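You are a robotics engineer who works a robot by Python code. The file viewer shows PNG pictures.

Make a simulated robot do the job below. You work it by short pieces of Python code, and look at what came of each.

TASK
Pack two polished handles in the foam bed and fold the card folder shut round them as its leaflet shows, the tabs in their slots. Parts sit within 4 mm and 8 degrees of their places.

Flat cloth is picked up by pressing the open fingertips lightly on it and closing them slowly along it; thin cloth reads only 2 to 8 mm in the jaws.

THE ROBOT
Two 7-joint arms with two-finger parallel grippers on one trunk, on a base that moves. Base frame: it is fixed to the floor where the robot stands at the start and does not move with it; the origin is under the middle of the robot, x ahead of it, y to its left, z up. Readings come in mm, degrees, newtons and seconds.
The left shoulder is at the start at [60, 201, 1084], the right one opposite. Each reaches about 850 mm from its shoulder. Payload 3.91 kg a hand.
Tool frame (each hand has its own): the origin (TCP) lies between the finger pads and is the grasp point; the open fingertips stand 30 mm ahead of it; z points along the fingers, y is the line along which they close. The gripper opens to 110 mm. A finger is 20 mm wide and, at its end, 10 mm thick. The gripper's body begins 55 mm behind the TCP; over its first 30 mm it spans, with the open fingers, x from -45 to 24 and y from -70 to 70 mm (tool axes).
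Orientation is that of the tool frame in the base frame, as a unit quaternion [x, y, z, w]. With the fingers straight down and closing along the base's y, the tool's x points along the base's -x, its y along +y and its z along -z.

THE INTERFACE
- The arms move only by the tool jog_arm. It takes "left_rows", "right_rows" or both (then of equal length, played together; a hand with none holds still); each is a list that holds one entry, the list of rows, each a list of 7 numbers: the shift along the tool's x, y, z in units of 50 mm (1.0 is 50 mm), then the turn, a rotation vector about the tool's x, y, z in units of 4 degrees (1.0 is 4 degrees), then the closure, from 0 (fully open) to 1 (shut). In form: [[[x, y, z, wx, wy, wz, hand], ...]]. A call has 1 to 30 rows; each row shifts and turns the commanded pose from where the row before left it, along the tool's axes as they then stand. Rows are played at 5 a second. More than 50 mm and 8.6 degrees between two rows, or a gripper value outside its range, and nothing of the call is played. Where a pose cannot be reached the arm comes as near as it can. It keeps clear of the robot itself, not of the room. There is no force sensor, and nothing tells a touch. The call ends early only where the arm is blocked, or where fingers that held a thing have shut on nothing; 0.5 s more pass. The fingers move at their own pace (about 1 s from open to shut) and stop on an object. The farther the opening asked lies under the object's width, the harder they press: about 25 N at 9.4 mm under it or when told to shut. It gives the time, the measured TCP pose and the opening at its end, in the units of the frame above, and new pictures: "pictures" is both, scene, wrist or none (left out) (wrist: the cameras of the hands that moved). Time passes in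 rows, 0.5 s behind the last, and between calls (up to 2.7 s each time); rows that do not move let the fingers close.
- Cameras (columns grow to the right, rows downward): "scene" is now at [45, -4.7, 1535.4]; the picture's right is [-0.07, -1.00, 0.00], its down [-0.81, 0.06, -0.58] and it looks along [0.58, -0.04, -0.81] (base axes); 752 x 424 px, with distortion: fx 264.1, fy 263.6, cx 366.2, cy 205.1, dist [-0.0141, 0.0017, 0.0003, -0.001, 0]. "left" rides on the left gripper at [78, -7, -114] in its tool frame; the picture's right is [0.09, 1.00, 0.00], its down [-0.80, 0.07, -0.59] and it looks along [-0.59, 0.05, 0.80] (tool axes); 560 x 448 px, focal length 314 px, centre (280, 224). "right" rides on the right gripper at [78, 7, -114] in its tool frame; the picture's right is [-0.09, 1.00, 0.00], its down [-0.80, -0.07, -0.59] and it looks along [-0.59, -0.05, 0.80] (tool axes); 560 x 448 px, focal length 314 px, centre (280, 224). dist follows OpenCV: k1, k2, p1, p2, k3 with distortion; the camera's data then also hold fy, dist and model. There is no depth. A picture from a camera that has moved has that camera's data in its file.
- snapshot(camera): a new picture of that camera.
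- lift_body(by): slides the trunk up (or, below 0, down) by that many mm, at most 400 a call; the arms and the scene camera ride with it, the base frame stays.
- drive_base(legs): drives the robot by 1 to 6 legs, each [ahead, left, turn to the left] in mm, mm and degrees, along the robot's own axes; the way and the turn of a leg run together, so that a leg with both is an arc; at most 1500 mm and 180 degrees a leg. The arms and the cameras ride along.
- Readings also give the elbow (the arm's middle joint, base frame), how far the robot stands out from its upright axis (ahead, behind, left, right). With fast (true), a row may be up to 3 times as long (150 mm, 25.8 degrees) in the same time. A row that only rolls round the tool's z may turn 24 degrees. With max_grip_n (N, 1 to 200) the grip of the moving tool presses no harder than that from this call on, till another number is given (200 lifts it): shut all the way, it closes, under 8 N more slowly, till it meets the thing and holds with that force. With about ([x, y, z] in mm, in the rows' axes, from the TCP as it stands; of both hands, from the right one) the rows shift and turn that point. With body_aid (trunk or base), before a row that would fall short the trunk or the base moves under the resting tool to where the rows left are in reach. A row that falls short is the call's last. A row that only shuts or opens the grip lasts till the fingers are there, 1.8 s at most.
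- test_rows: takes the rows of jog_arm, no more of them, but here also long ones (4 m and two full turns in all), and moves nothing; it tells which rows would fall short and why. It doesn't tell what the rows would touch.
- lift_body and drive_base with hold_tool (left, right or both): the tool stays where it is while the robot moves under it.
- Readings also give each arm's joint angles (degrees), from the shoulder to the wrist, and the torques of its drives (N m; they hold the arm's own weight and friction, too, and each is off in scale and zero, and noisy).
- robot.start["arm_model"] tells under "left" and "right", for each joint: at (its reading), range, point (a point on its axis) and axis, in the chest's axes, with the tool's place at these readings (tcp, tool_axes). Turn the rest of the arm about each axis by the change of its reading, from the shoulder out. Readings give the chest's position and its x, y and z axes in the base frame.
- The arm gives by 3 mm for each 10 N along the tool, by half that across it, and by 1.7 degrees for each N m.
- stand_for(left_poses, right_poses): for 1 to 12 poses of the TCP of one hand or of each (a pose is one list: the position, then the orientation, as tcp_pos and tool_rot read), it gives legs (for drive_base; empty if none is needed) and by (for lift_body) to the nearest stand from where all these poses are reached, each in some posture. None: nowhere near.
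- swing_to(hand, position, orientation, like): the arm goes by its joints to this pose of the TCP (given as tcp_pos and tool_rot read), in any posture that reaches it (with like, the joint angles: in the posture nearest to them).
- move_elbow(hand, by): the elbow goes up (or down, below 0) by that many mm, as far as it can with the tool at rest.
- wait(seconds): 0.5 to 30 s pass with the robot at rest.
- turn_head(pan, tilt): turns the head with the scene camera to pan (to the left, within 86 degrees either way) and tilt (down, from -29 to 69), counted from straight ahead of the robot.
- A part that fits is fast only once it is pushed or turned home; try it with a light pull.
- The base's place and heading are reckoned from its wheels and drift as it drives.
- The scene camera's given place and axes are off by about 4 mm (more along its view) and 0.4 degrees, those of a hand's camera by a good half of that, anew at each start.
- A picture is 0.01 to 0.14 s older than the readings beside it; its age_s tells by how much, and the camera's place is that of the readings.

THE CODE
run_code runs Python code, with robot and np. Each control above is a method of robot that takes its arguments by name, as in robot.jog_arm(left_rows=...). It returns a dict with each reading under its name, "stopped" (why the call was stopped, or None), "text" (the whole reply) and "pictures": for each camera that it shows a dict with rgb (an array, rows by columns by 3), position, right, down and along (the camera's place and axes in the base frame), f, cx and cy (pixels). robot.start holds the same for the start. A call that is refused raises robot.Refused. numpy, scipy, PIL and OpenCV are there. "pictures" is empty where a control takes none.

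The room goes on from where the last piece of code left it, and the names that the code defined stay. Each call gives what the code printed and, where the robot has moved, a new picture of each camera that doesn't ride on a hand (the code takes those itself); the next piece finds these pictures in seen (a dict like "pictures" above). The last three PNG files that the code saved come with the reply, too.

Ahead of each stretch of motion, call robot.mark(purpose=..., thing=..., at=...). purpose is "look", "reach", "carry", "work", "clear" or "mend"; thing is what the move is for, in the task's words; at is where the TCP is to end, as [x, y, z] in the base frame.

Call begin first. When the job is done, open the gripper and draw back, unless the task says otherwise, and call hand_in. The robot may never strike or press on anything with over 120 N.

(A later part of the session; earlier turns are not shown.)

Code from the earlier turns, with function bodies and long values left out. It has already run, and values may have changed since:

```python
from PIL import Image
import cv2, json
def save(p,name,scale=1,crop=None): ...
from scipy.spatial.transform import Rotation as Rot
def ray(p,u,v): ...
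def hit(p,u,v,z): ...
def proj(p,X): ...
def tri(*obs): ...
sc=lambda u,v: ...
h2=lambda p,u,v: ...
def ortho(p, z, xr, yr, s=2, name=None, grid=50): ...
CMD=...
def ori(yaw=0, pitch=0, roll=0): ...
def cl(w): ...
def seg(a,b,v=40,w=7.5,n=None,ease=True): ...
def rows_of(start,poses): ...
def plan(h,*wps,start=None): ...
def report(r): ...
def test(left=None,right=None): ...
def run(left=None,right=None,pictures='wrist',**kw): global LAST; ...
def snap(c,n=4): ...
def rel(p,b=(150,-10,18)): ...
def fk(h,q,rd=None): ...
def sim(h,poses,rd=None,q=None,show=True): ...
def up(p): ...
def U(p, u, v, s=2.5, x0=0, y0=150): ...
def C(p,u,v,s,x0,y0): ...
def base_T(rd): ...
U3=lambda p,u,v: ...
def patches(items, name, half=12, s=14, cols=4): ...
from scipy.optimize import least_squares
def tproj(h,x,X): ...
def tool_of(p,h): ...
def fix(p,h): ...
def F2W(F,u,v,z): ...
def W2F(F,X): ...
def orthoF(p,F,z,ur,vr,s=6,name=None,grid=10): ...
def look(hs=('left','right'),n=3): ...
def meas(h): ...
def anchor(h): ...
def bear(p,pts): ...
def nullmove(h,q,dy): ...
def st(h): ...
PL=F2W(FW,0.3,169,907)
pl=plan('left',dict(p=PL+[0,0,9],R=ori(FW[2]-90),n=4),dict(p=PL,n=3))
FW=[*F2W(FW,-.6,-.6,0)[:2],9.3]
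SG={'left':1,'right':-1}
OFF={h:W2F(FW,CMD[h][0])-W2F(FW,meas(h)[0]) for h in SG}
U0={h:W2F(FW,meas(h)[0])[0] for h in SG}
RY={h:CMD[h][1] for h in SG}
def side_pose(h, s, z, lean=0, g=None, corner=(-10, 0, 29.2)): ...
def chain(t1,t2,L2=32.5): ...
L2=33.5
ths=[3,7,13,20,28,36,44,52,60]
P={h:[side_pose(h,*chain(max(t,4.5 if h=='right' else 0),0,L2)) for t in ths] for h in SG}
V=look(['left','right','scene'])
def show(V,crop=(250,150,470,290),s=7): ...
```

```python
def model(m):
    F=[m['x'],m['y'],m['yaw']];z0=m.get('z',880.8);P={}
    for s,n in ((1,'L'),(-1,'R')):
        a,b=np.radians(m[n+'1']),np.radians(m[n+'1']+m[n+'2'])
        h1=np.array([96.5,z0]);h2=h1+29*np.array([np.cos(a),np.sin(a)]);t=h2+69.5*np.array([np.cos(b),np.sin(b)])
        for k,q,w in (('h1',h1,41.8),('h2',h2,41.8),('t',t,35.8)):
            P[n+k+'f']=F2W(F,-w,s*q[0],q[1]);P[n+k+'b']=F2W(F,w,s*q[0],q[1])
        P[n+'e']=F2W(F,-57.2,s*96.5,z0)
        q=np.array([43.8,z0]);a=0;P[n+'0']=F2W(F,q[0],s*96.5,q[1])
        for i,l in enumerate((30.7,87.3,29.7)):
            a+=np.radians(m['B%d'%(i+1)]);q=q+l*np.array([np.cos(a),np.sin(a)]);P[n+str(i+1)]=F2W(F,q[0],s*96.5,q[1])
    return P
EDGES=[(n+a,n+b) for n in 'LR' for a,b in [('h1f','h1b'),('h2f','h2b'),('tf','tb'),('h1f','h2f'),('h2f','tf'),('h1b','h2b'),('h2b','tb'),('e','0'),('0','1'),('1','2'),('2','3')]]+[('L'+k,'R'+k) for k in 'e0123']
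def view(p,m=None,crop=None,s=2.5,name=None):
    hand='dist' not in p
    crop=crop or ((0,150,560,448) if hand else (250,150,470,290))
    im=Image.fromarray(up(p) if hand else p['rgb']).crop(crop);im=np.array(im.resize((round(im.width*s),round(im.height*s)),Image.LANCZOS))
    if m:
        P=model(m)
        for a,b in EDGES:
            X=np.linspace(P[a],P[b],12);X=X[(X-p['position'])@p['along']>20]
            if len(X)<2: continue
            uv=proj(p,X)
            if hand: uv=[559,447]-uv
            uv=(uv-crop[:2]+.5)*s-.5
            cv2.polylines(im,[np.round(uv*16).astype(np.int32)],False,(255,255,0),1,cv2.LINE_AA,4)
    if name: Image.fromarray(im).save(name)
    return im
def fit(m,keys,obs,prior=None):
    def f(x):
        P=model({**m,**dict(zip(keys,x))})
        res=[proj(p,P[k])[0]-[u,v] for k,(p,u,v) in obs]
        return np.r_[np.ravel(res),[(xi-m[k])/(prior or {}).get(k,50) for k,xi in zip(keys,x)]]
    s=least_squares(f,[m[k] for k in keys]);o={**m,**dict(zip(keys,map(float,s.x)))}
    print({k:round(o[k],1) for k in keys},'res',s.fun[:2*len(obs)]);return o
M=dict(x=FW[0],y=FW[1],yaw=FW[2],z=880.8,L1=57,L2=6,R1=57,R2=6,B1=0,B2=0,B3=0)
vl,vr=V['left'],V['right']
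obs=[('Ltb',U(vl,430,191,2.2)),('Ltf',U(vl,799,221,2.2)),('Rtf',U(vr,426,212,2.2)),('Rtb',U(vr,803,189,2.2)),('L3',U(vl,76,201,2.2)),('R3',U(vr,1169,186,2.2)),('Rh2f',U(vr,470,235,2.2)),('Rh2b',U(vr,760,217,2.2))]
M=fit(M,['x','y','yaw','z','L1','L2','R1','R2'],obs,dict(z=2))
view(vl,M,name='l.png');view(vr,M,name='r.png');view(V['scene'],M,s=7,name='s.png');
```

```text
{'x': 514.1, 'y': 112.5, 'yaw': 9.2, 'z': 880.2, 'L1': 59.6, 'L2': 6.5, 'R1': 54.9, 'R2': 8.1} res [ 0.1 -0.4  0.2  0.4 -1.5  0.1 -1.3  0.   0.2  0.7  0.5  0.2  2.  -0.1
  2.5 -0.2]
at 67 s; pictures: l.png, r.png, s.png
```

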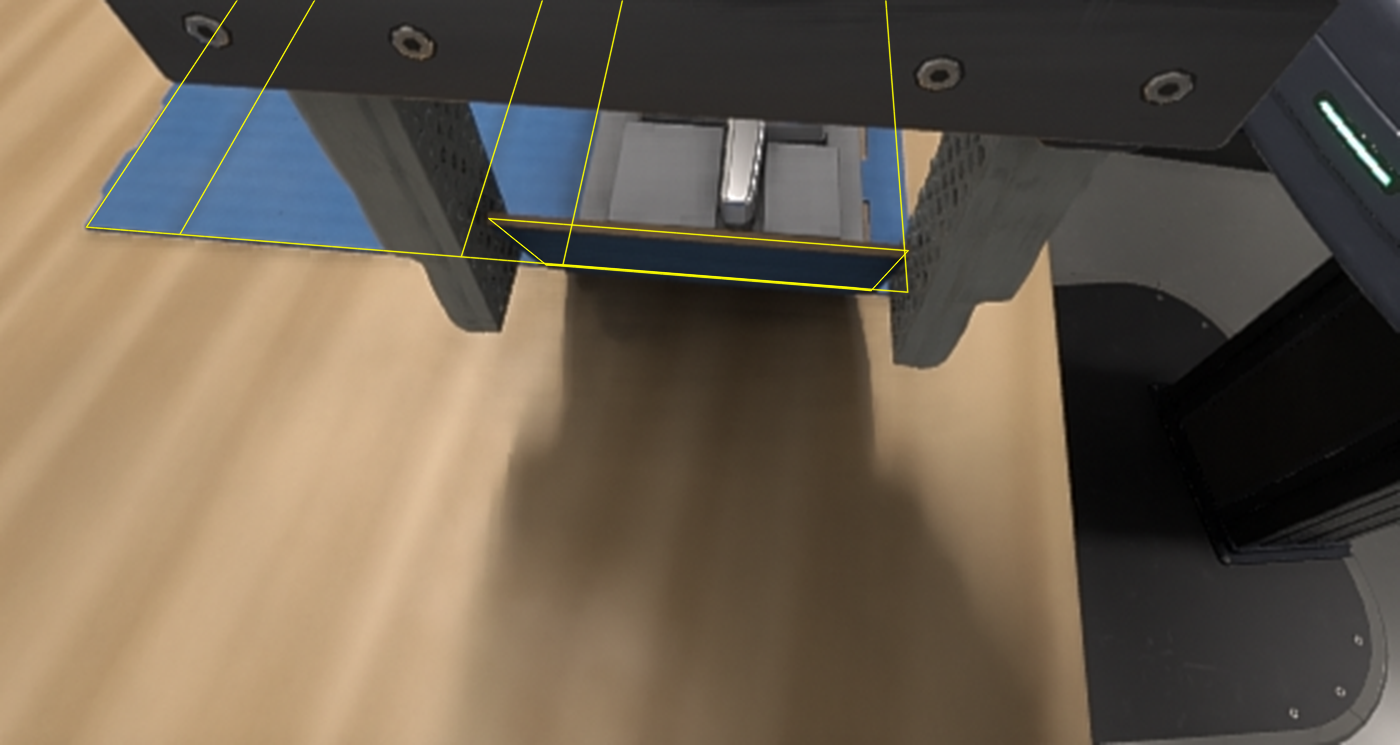

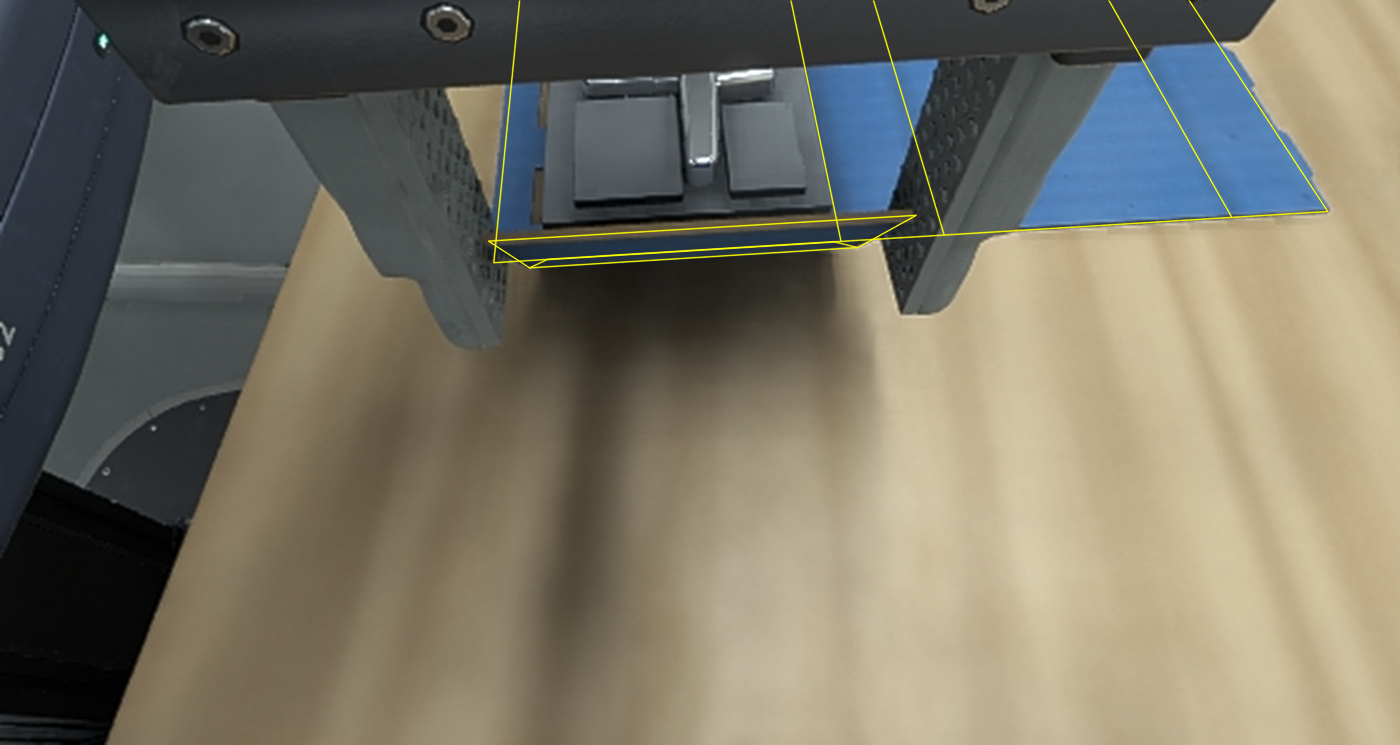

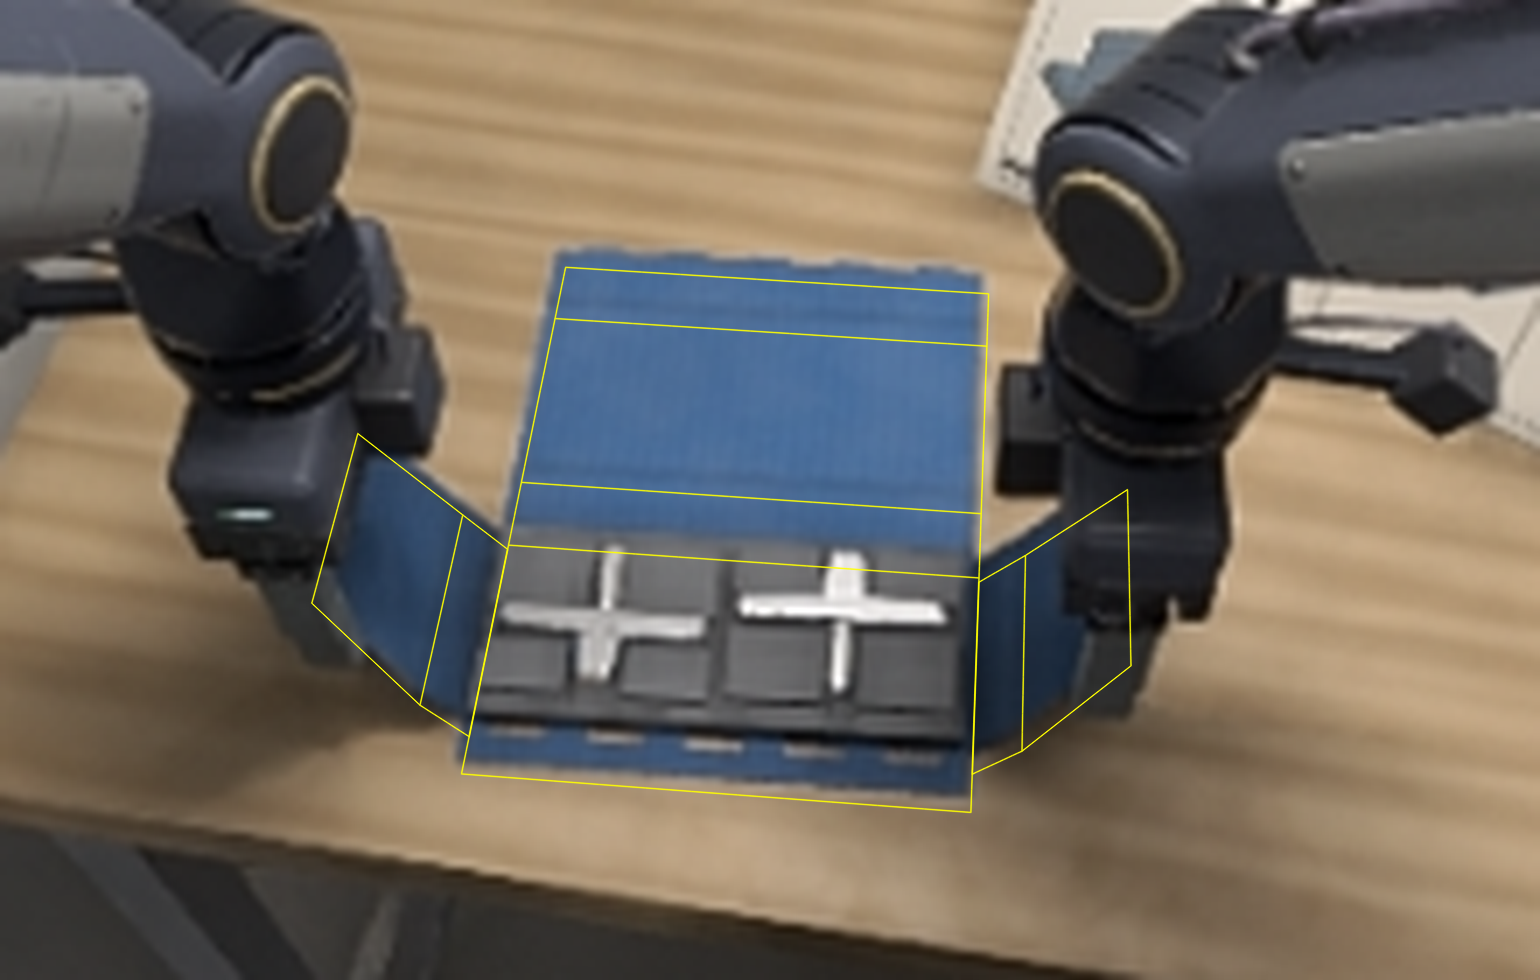

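```python
sobs=[('L3',(556,252)),('R3',(984,274)),('Re',(968,794)),('Le',(457,760))]
def sfix(p,x=None):
    x=SC if x is None else x;p=p.get('raw',p);q=dict(p);R=Rot.from_rotvec(np.radians(x[3:]))
    q.update(position=p['position']+x[:3],raw=p,**{k:R.apply(p[k]) for k in ['right','down','along']});return q
Pm=model(M)
s=least_squares(lambda x:np.r_[np.ravel([proj(sfix(V['scene'],x),Pm[k])[0]-C(None,*q,7,250,150)[1:] for k,q in sobs])/.3,x[:3]/4,x[3:]/.4],np.zeros(6));SC=s.x;print(SC,s.fun)
def look(hs=('left','right','scene'),n=3):
    return {h:(fix(snap(h,n),h) if h!='scene' else sfix(snap(h,n))) for h in hs}
seq=[(64,7),(72,7),(80,7),(87,8),(92,9),(95,10)]
P={h:[side_pose(h,*chain(a,b,L2)) for a,b in seq] for h in SG}
t=test(**P)
r=run(**P)
V=look();st('left');st('right')
M.update(L1=95,L2=10,R1=95,R2=10)
def show(V,m=None):
    if 'left' in V: view(V['left'],m,name='l.png')
    if 'right' in V: view(V['right'],m,name='r.png')
    if 'scene' in V: view(V['scene'],m,s=7,name='s.png')
show(V,M)
```

```text
[ 0.  -0.4 -3.6  0.   0.4 -0.4] [ 0.8 -0.3 -0.7  0.5  0.   0.1 -0.1 -0.2  0.  -0.1 -0.9  0.1  1.  -1. ]
every row is in reach
STOPPED time: 68.5
left_tcp_pos: [500.0, 206.6, 972.2]
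left_tool_rot: [0.646, 0.763, 0.002, -0.002]
left_width: 66.4
left_joint angles: [-28.0, 29.4, -8.5, 111.9, -20.3, 47.8, -63.3]
left_joint torques: [-4.94, -8.91, 2.11, -4.12, 0.04, -0.09, 0.0]
left_elbow: [276.5, 273.0, 1384.7]
right_tcp_pos: [528.9, 17.6, 971.1]
right_tool_rot: [0.768, -0.641, 0.002, 0.0]
right_width: 68.1
right_joint angles: [-17.0, 27.0, 8.6, 117.3, -30.2, 48.9, -34.9]
right_joint torques: [-4.05, -9.37, 1.78, -4.52, 0.13, -0.05, 0.07]
right_elbow: [430.2, -194.3, 1382.5]
left joints allow a turn about the tool's z of: [140.0, -310.0]
right joints allow a turn about the tool's z of: [290.0, -170.0]
trunk travel left (down, up): [-528.0, 62.0]
robot x, y, heading: [150.1, -10.3, 18.0]
stands out: [458.0, 287.0, 296.0, 332.0]
chest position: [152.3, -10.2, 1083.4]
chest axes: [[0.9515, 0.3076, -0.0018], [-0.3076, 0.9515, 0.0], [0.0017, 0.0005, 1.0]]
head pan, tilt: [-4.1, 54.5]
stopped in row 6 (left hand): the held thing left the tool; the commanded pose is now the measured one
t 68.5 stopped stopped in row 6 (left hand): the held thing left the tool; the commanded pose is now the measured one
left [500.  206.6 972.2] err [0.5 0.8 0.8] rot [0.3 0.  0.3] w 66.4 q [-28.0, 29.4, -8.5, 111.9, -20.3, 47.8, -63.3]
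right [528.9  17.6 971.1] err [-1.1 -1.8 -0.3] rot [-0.1 -0.2  0.2] w 68.1 q [-17.0, 27.0, 8.6, 117.3, -30.2, 48.9, -34.9]
left cmd [499.5 205.8 971.4] read [500.  206.6 972.2] cam [500.7 205.2 972. ] fk [499.  204.3 972.5] tq [-4.94, -8.91, 2.11, -4.12, 0.04, -0.09, 0.0] w 66.4
right cmd [530.   19.4 971.4] read [528.9  17.6 971.1] cam [528.5  17.2 971.4] fk [527.9  16.  971.5] tq [-4.05, -9.37, 1.78, -4.52, 0.13, -0.05, 0.07] w 68.1
at 68 s; pictures: scene, l.png, r.png, s.png
```

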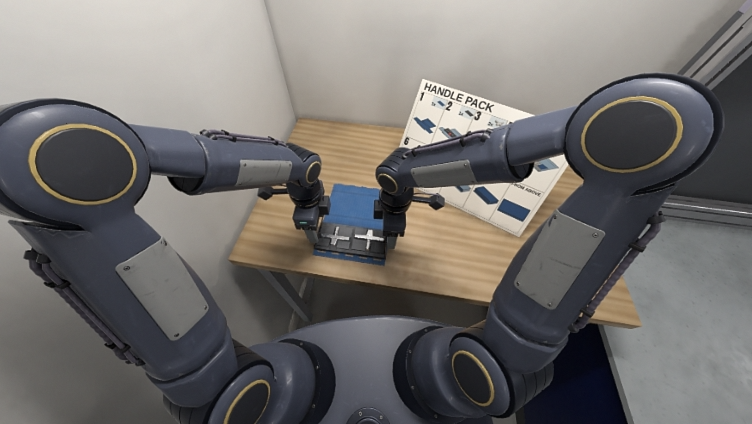

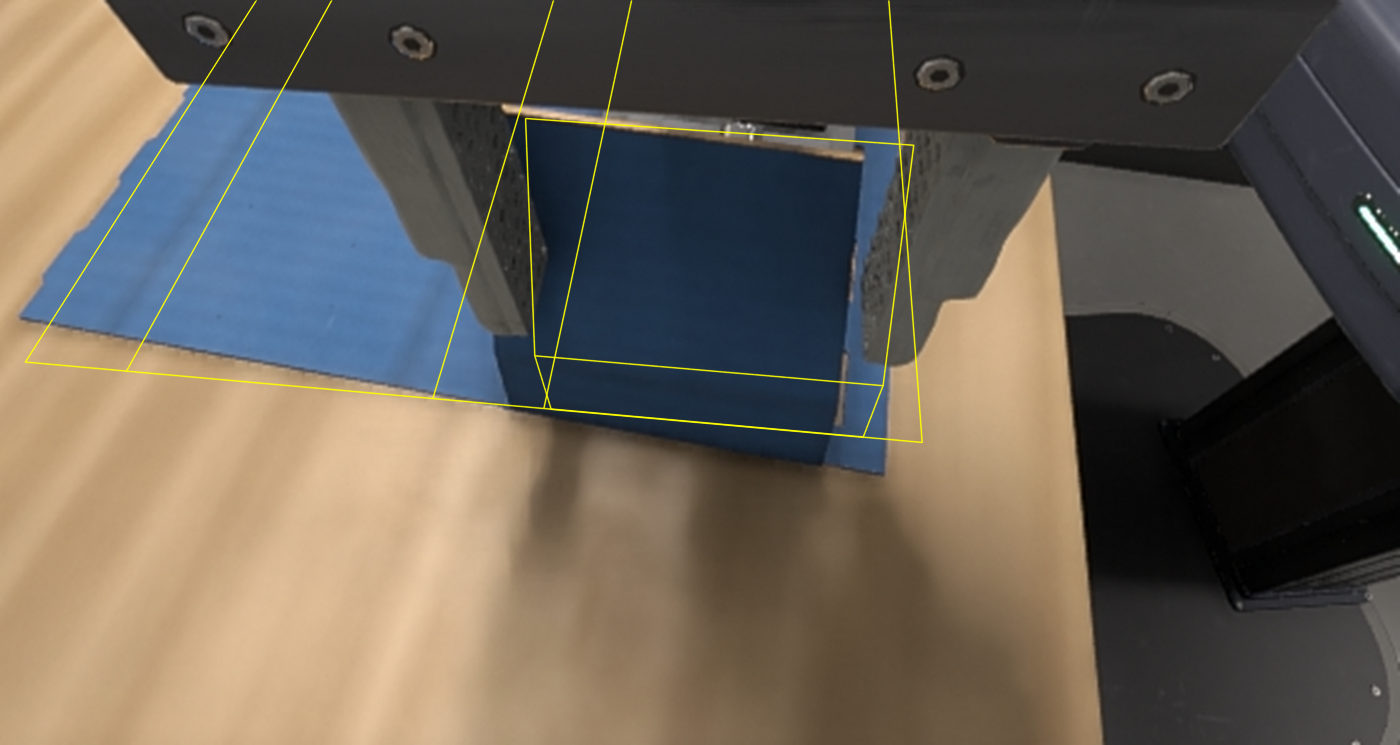

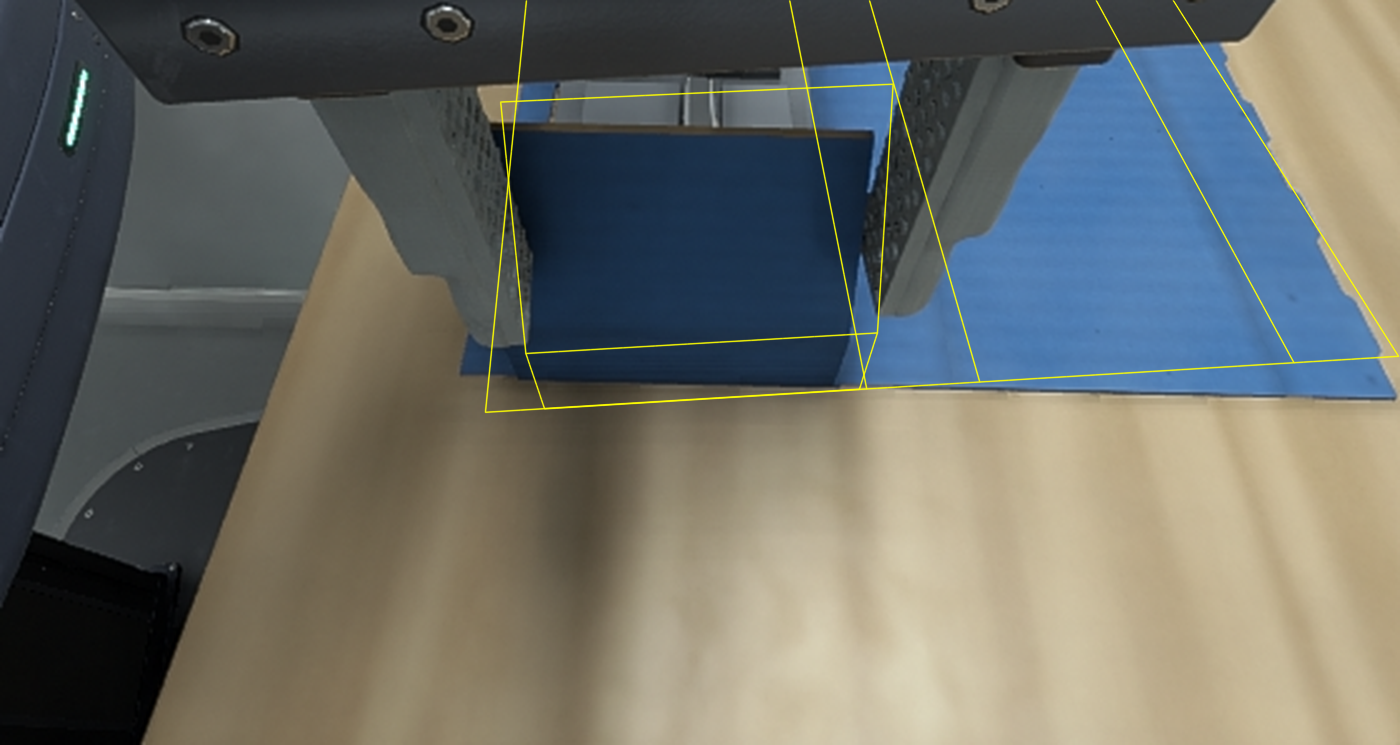

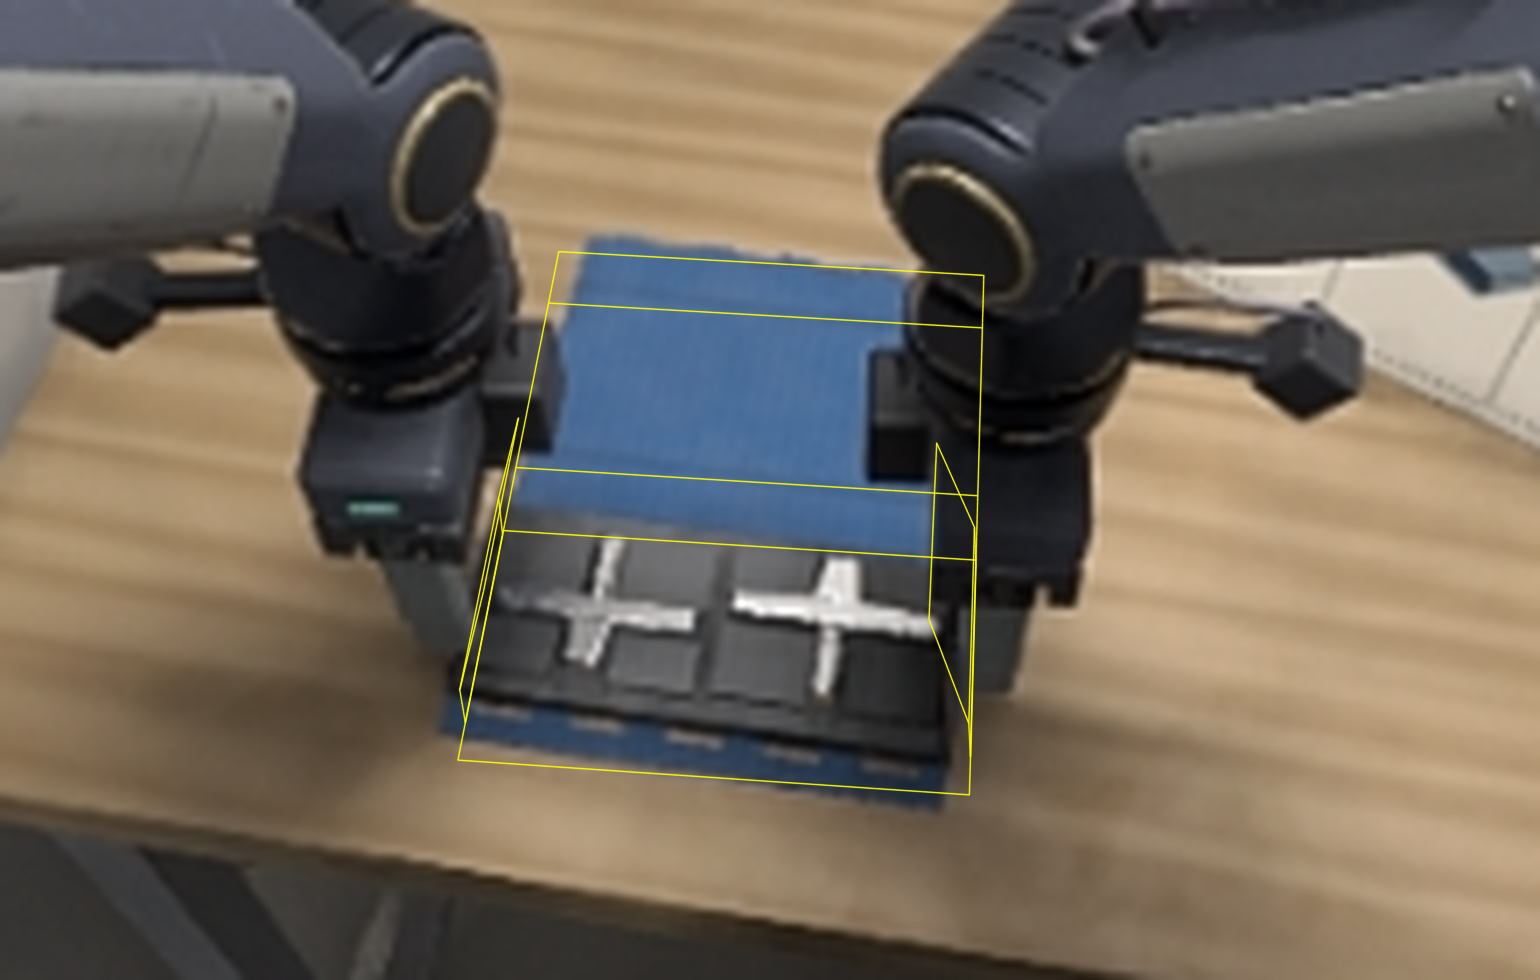

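```python
anchor('left');anchor('right')
vl,vr,vs=V['left'],V['right'],V['scene']
S7=lambda p,u,v:C(p,u,v,7,250,150)
obs=[('L3',U(vl,20,318)),('Le',U(vl,884,474)),('R3',U(vr,1396,398)),('Re',U(vr,460,374)),
('Ltf',U(vl,863,156)),('Lh2b',U(vl,495,345)),('Lh2f',U(vl,838,405)),('Rtb',U(vr,874,135)),('Rh2b',U(vr,850,336))]
M=fit(M,['x','y','yaw','z','L1','L2','R1','R2'],obs,dict(z=2))
show(V,M)
FW=[M['x'],M['y'],M['yaw']]
for h in SG: print(h,W2F(FW,CMD[h][0]),W2F(FW,CMD[h][0]+CMD[h][1].apply([[-10,33,30],[-10,-33,30]])))
```

```text
{'x': 515.1, 'y': 117.7, 'yaw': 4.0, 'z': 880.4, 'L1': 100.2, 'L2': 7.1, 'R1': 90.5, 'R2': 2.9} res [ 0.6  0.4  0.8 -0.7 -0.6 -0.6 -1.4 -0.3 -1.3 -0.  -0.3 -0.1 -0.3 -0.1
 -0.1  0.   0.7 -0.1]
left [ -8.5  89.  972.1] [[ 25.3  82.3 942.1]
 [-40.4  76.  942. ]]
right [   6.5 -101.   971.3] [[-27.3 -94.7 941.2]
 [ 38.3 -87.5 941.3]]
at 68 s; pictures: l.png, r.png, s.png
```

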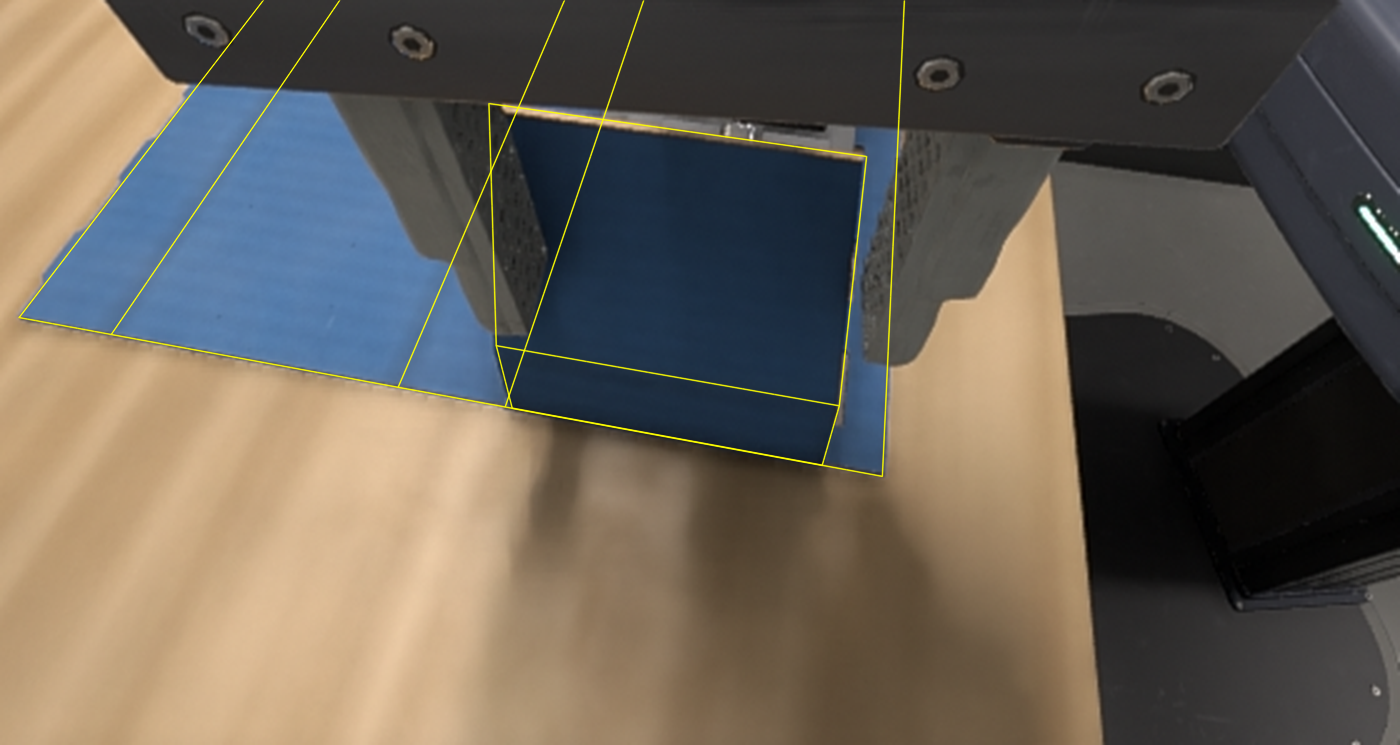

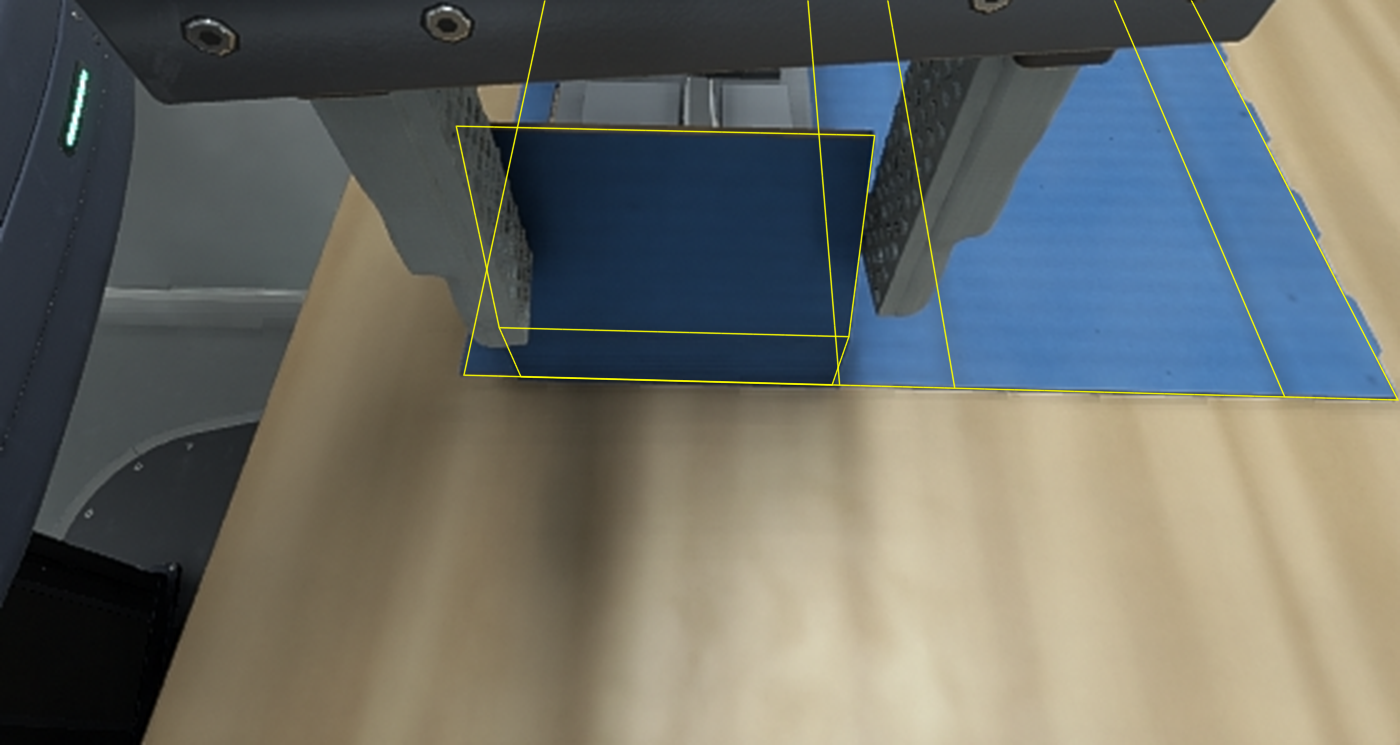

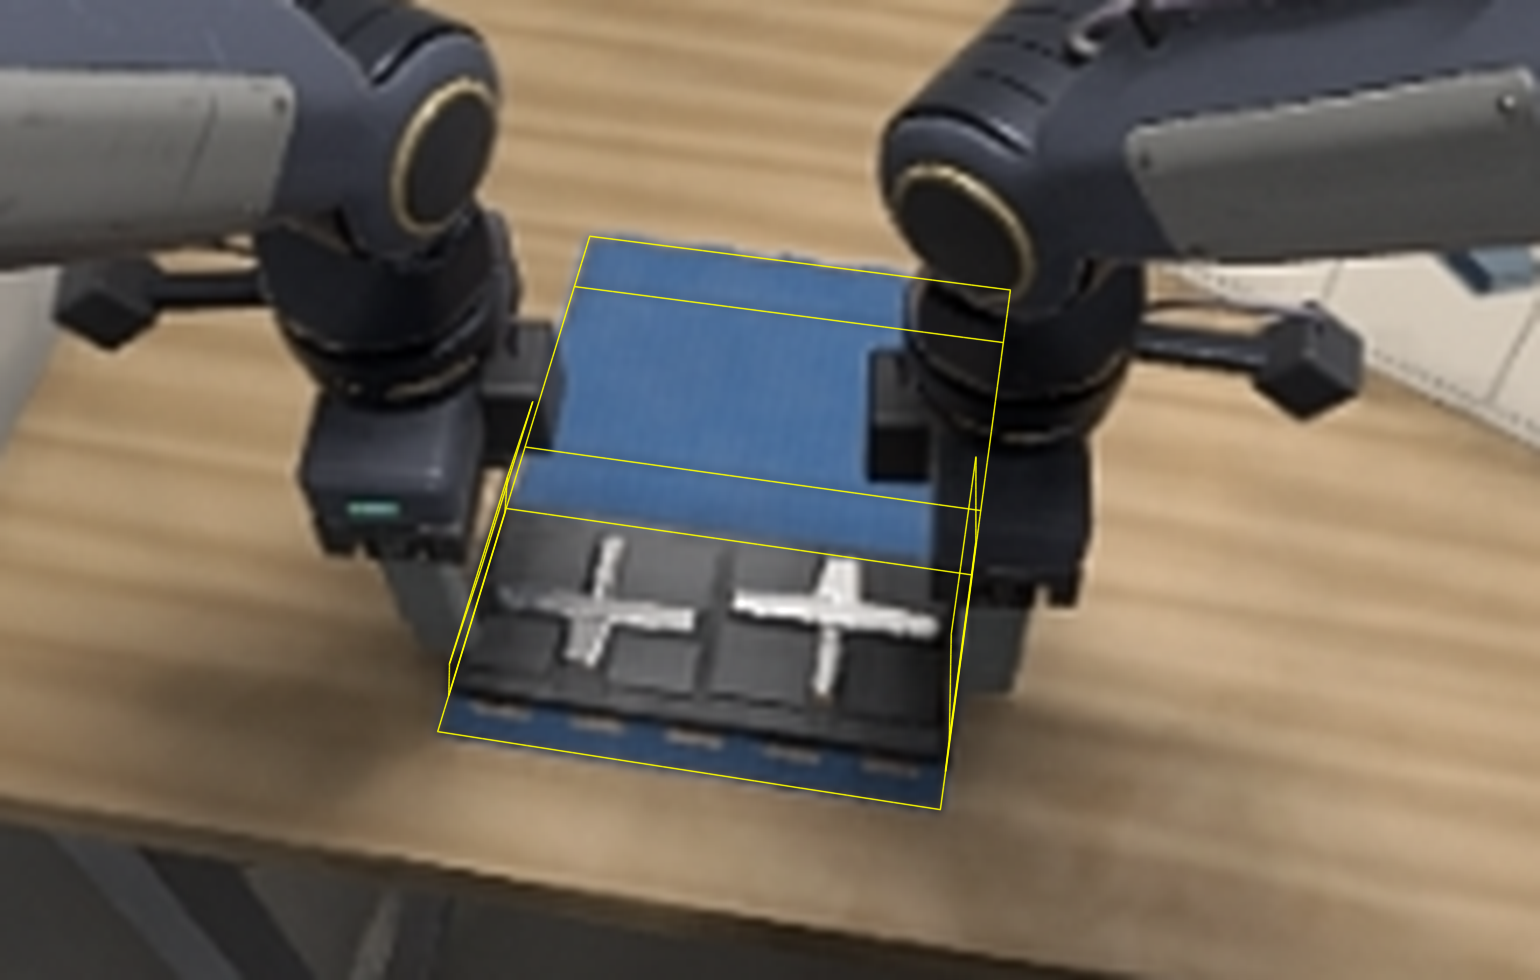

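```python
RY={'left':ori(FW[2]-90),'right':ori(FW[2]+90)}
def side_pose(h,s,z,lean=0,g=None,u=0,corner=(-10,0,30)):
    R=RY[h]*Rot.from_euler('y',-lean,degrees=True)
    return [F2W(FW,u,SG[h]*s,z)-R.apply(corner),R,CMD[h][2] if g is None else g]
robot.mark(purpose='work',thing='end flaps of the card folder',at=side_pose('left',60,911)[0].tolist())
P={'left':[side_pose('left',89,943,g=cl(70),u=-8),side_pose('left',99,944,g=cl(70),u=-7),side_pose('left',106,944,g=cl(70),u=-4),side_pose('left',110,944,g=cl(36)),side_pose('left',110,944,g=cl(36))],
'right':[side_pose('right',97,942,g=cl(70),u=6.5),side_pose('right',103,943,g=cl(70),u=6),side_pose('right',108,944,g=cl(70),u=3),side_pose('right',110,944,g=cl(36)),side_pose('right',110,944,g=cl(36))]}
r=run(**P)
V=look();show(V,M)
```

```text
t 72.7 stopped None
left [507.1 238.  974.3] err [0.4 0.6 0.3] rot [ 0.2  0.  -0. ] w 35.6 q [-22.4, 28.5, -7.6, 110.0, -21.1, 49.1, -73.6]
right [523.9  -2.1 973. ] err [ 0.4 -0.1 -1. ] rot [-0.1  0.1 -0. ] w 36.4 q [-16.4, 23.8, 7.1, 120.3, -29.2, 48.2, -31.0]
at 73 s; pictures: scene, l.png, r.png, s.png
```

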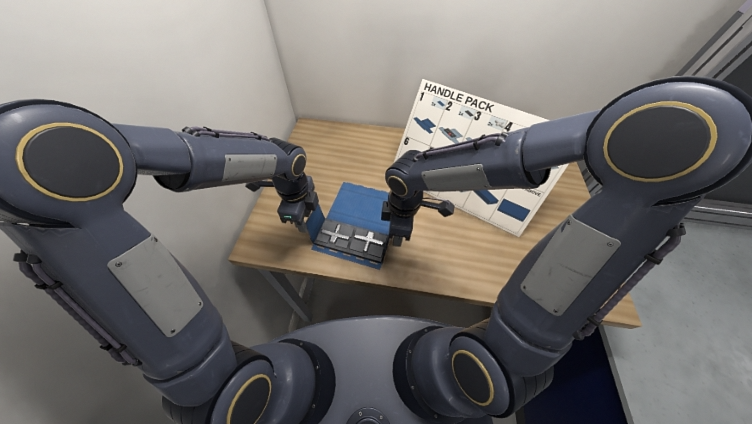

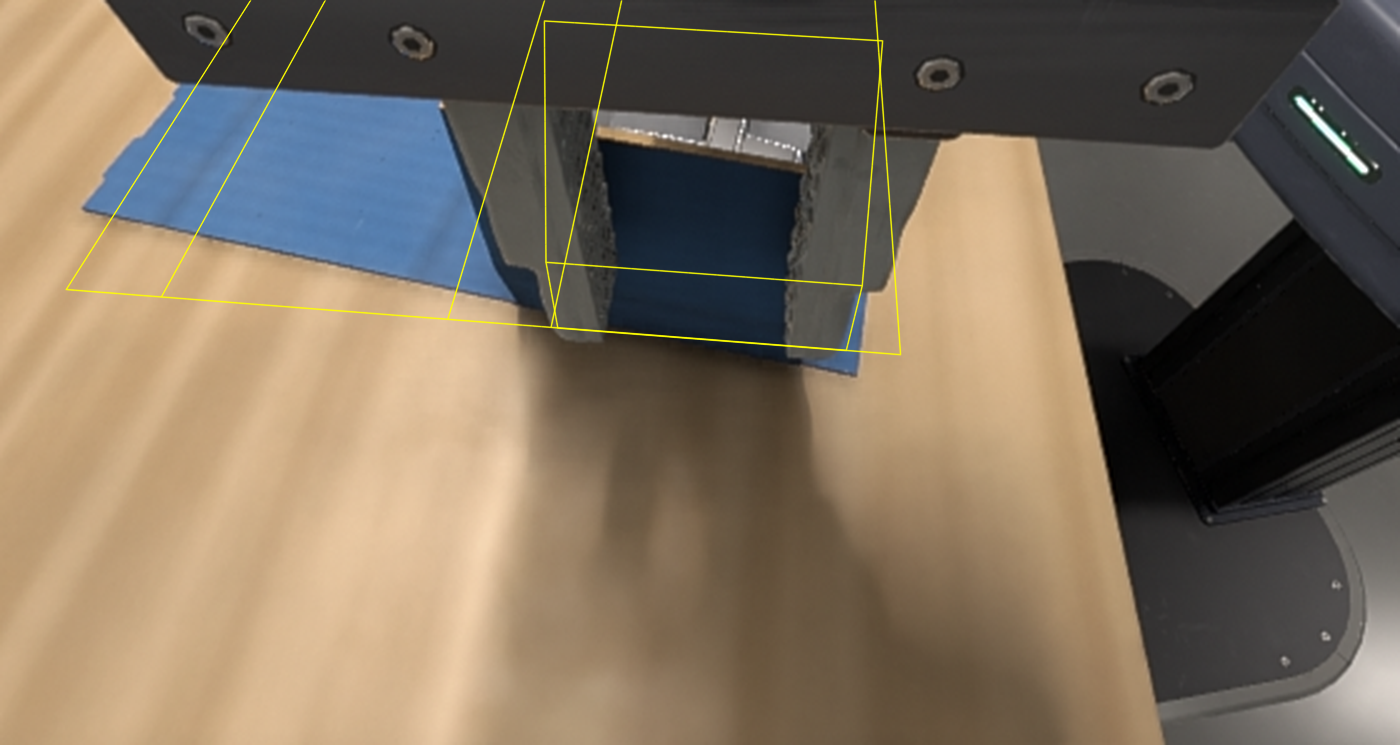

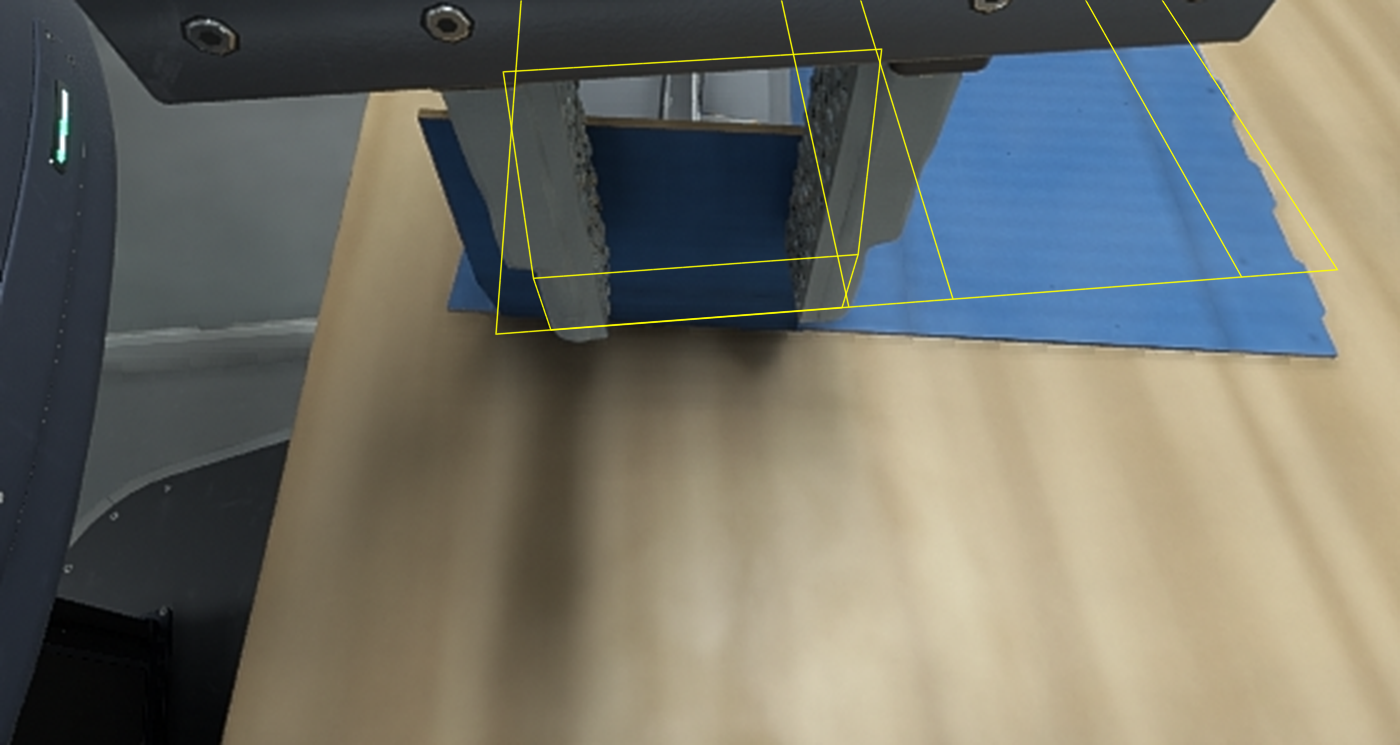

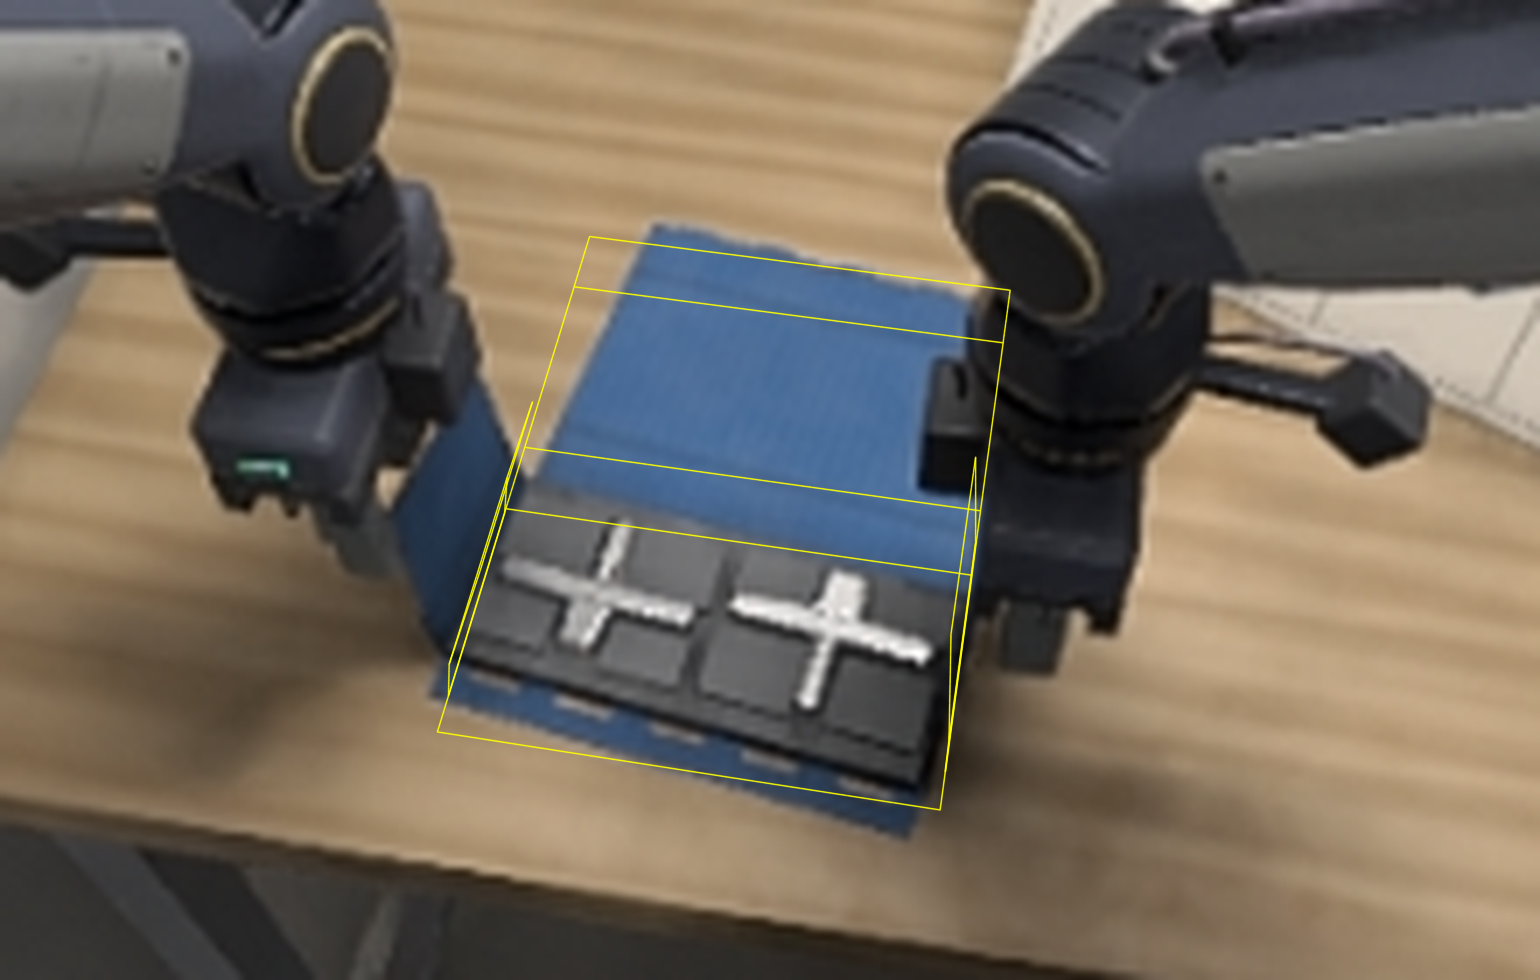

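```python
vl,vr,vs=V['left'],V['right'],V['scene']
obs=[('L3',U(vl,82,209)),('Le',U(vl,857,376)),('R3',U(vr,1337,356)),('Re',U(vr,447,309)),
('Ltb',U(vl,440,104)),('Rtf',U(vr,418,113)),('Rh2f',U(vr,475,285)),('Ltf',S7(vs,393,510))]
M=fit(M,['x','y','yaw','z','L1','L2','R1','R2'],obs,dict(z=2,L2=4,R2=4))
show(V,M)
FW=[M['x'],M['y'],M['yaw']]
for h in SG: print(h,W2F(FW,CMD[h][0]),W2F(FW,CMD[h][0]+CMD[h][1].apply([[-10,33,0],[-10,-33,0]])))
Pm=model(M);print(W2F(FW,[Pm['Ltf'],Pm['Rtf']]))
```

```text
{'x': 514.5, 'y': 117.3, 'yaw': -4.0, 'z': 880.4, 'L1': 80.1, 'L2': 7.0, 'R1': 77.6, 'R2': 9.4} res [-0.1 -0.3  1.4  1.4  0.8  0.3 -1.2 -0.5 -0.3  0.1  1.   0.1 -0.2  0.6
 -1.3  0.7]
left [-16.2 119.3 974. ] [[ 17.9 114.  974. ]
 [-47.5 104.8 974. ]]
right [  17.4 -118.4  974. ] [[ -16.7 -113.1  974. ]
 [  48.6 -103.8  974. ]]
[[ -35.8  105.   978.4]
 [ -35.8 -106.3  978.1]]
at 73 s; pictures: l.png, r.png, s.png
```

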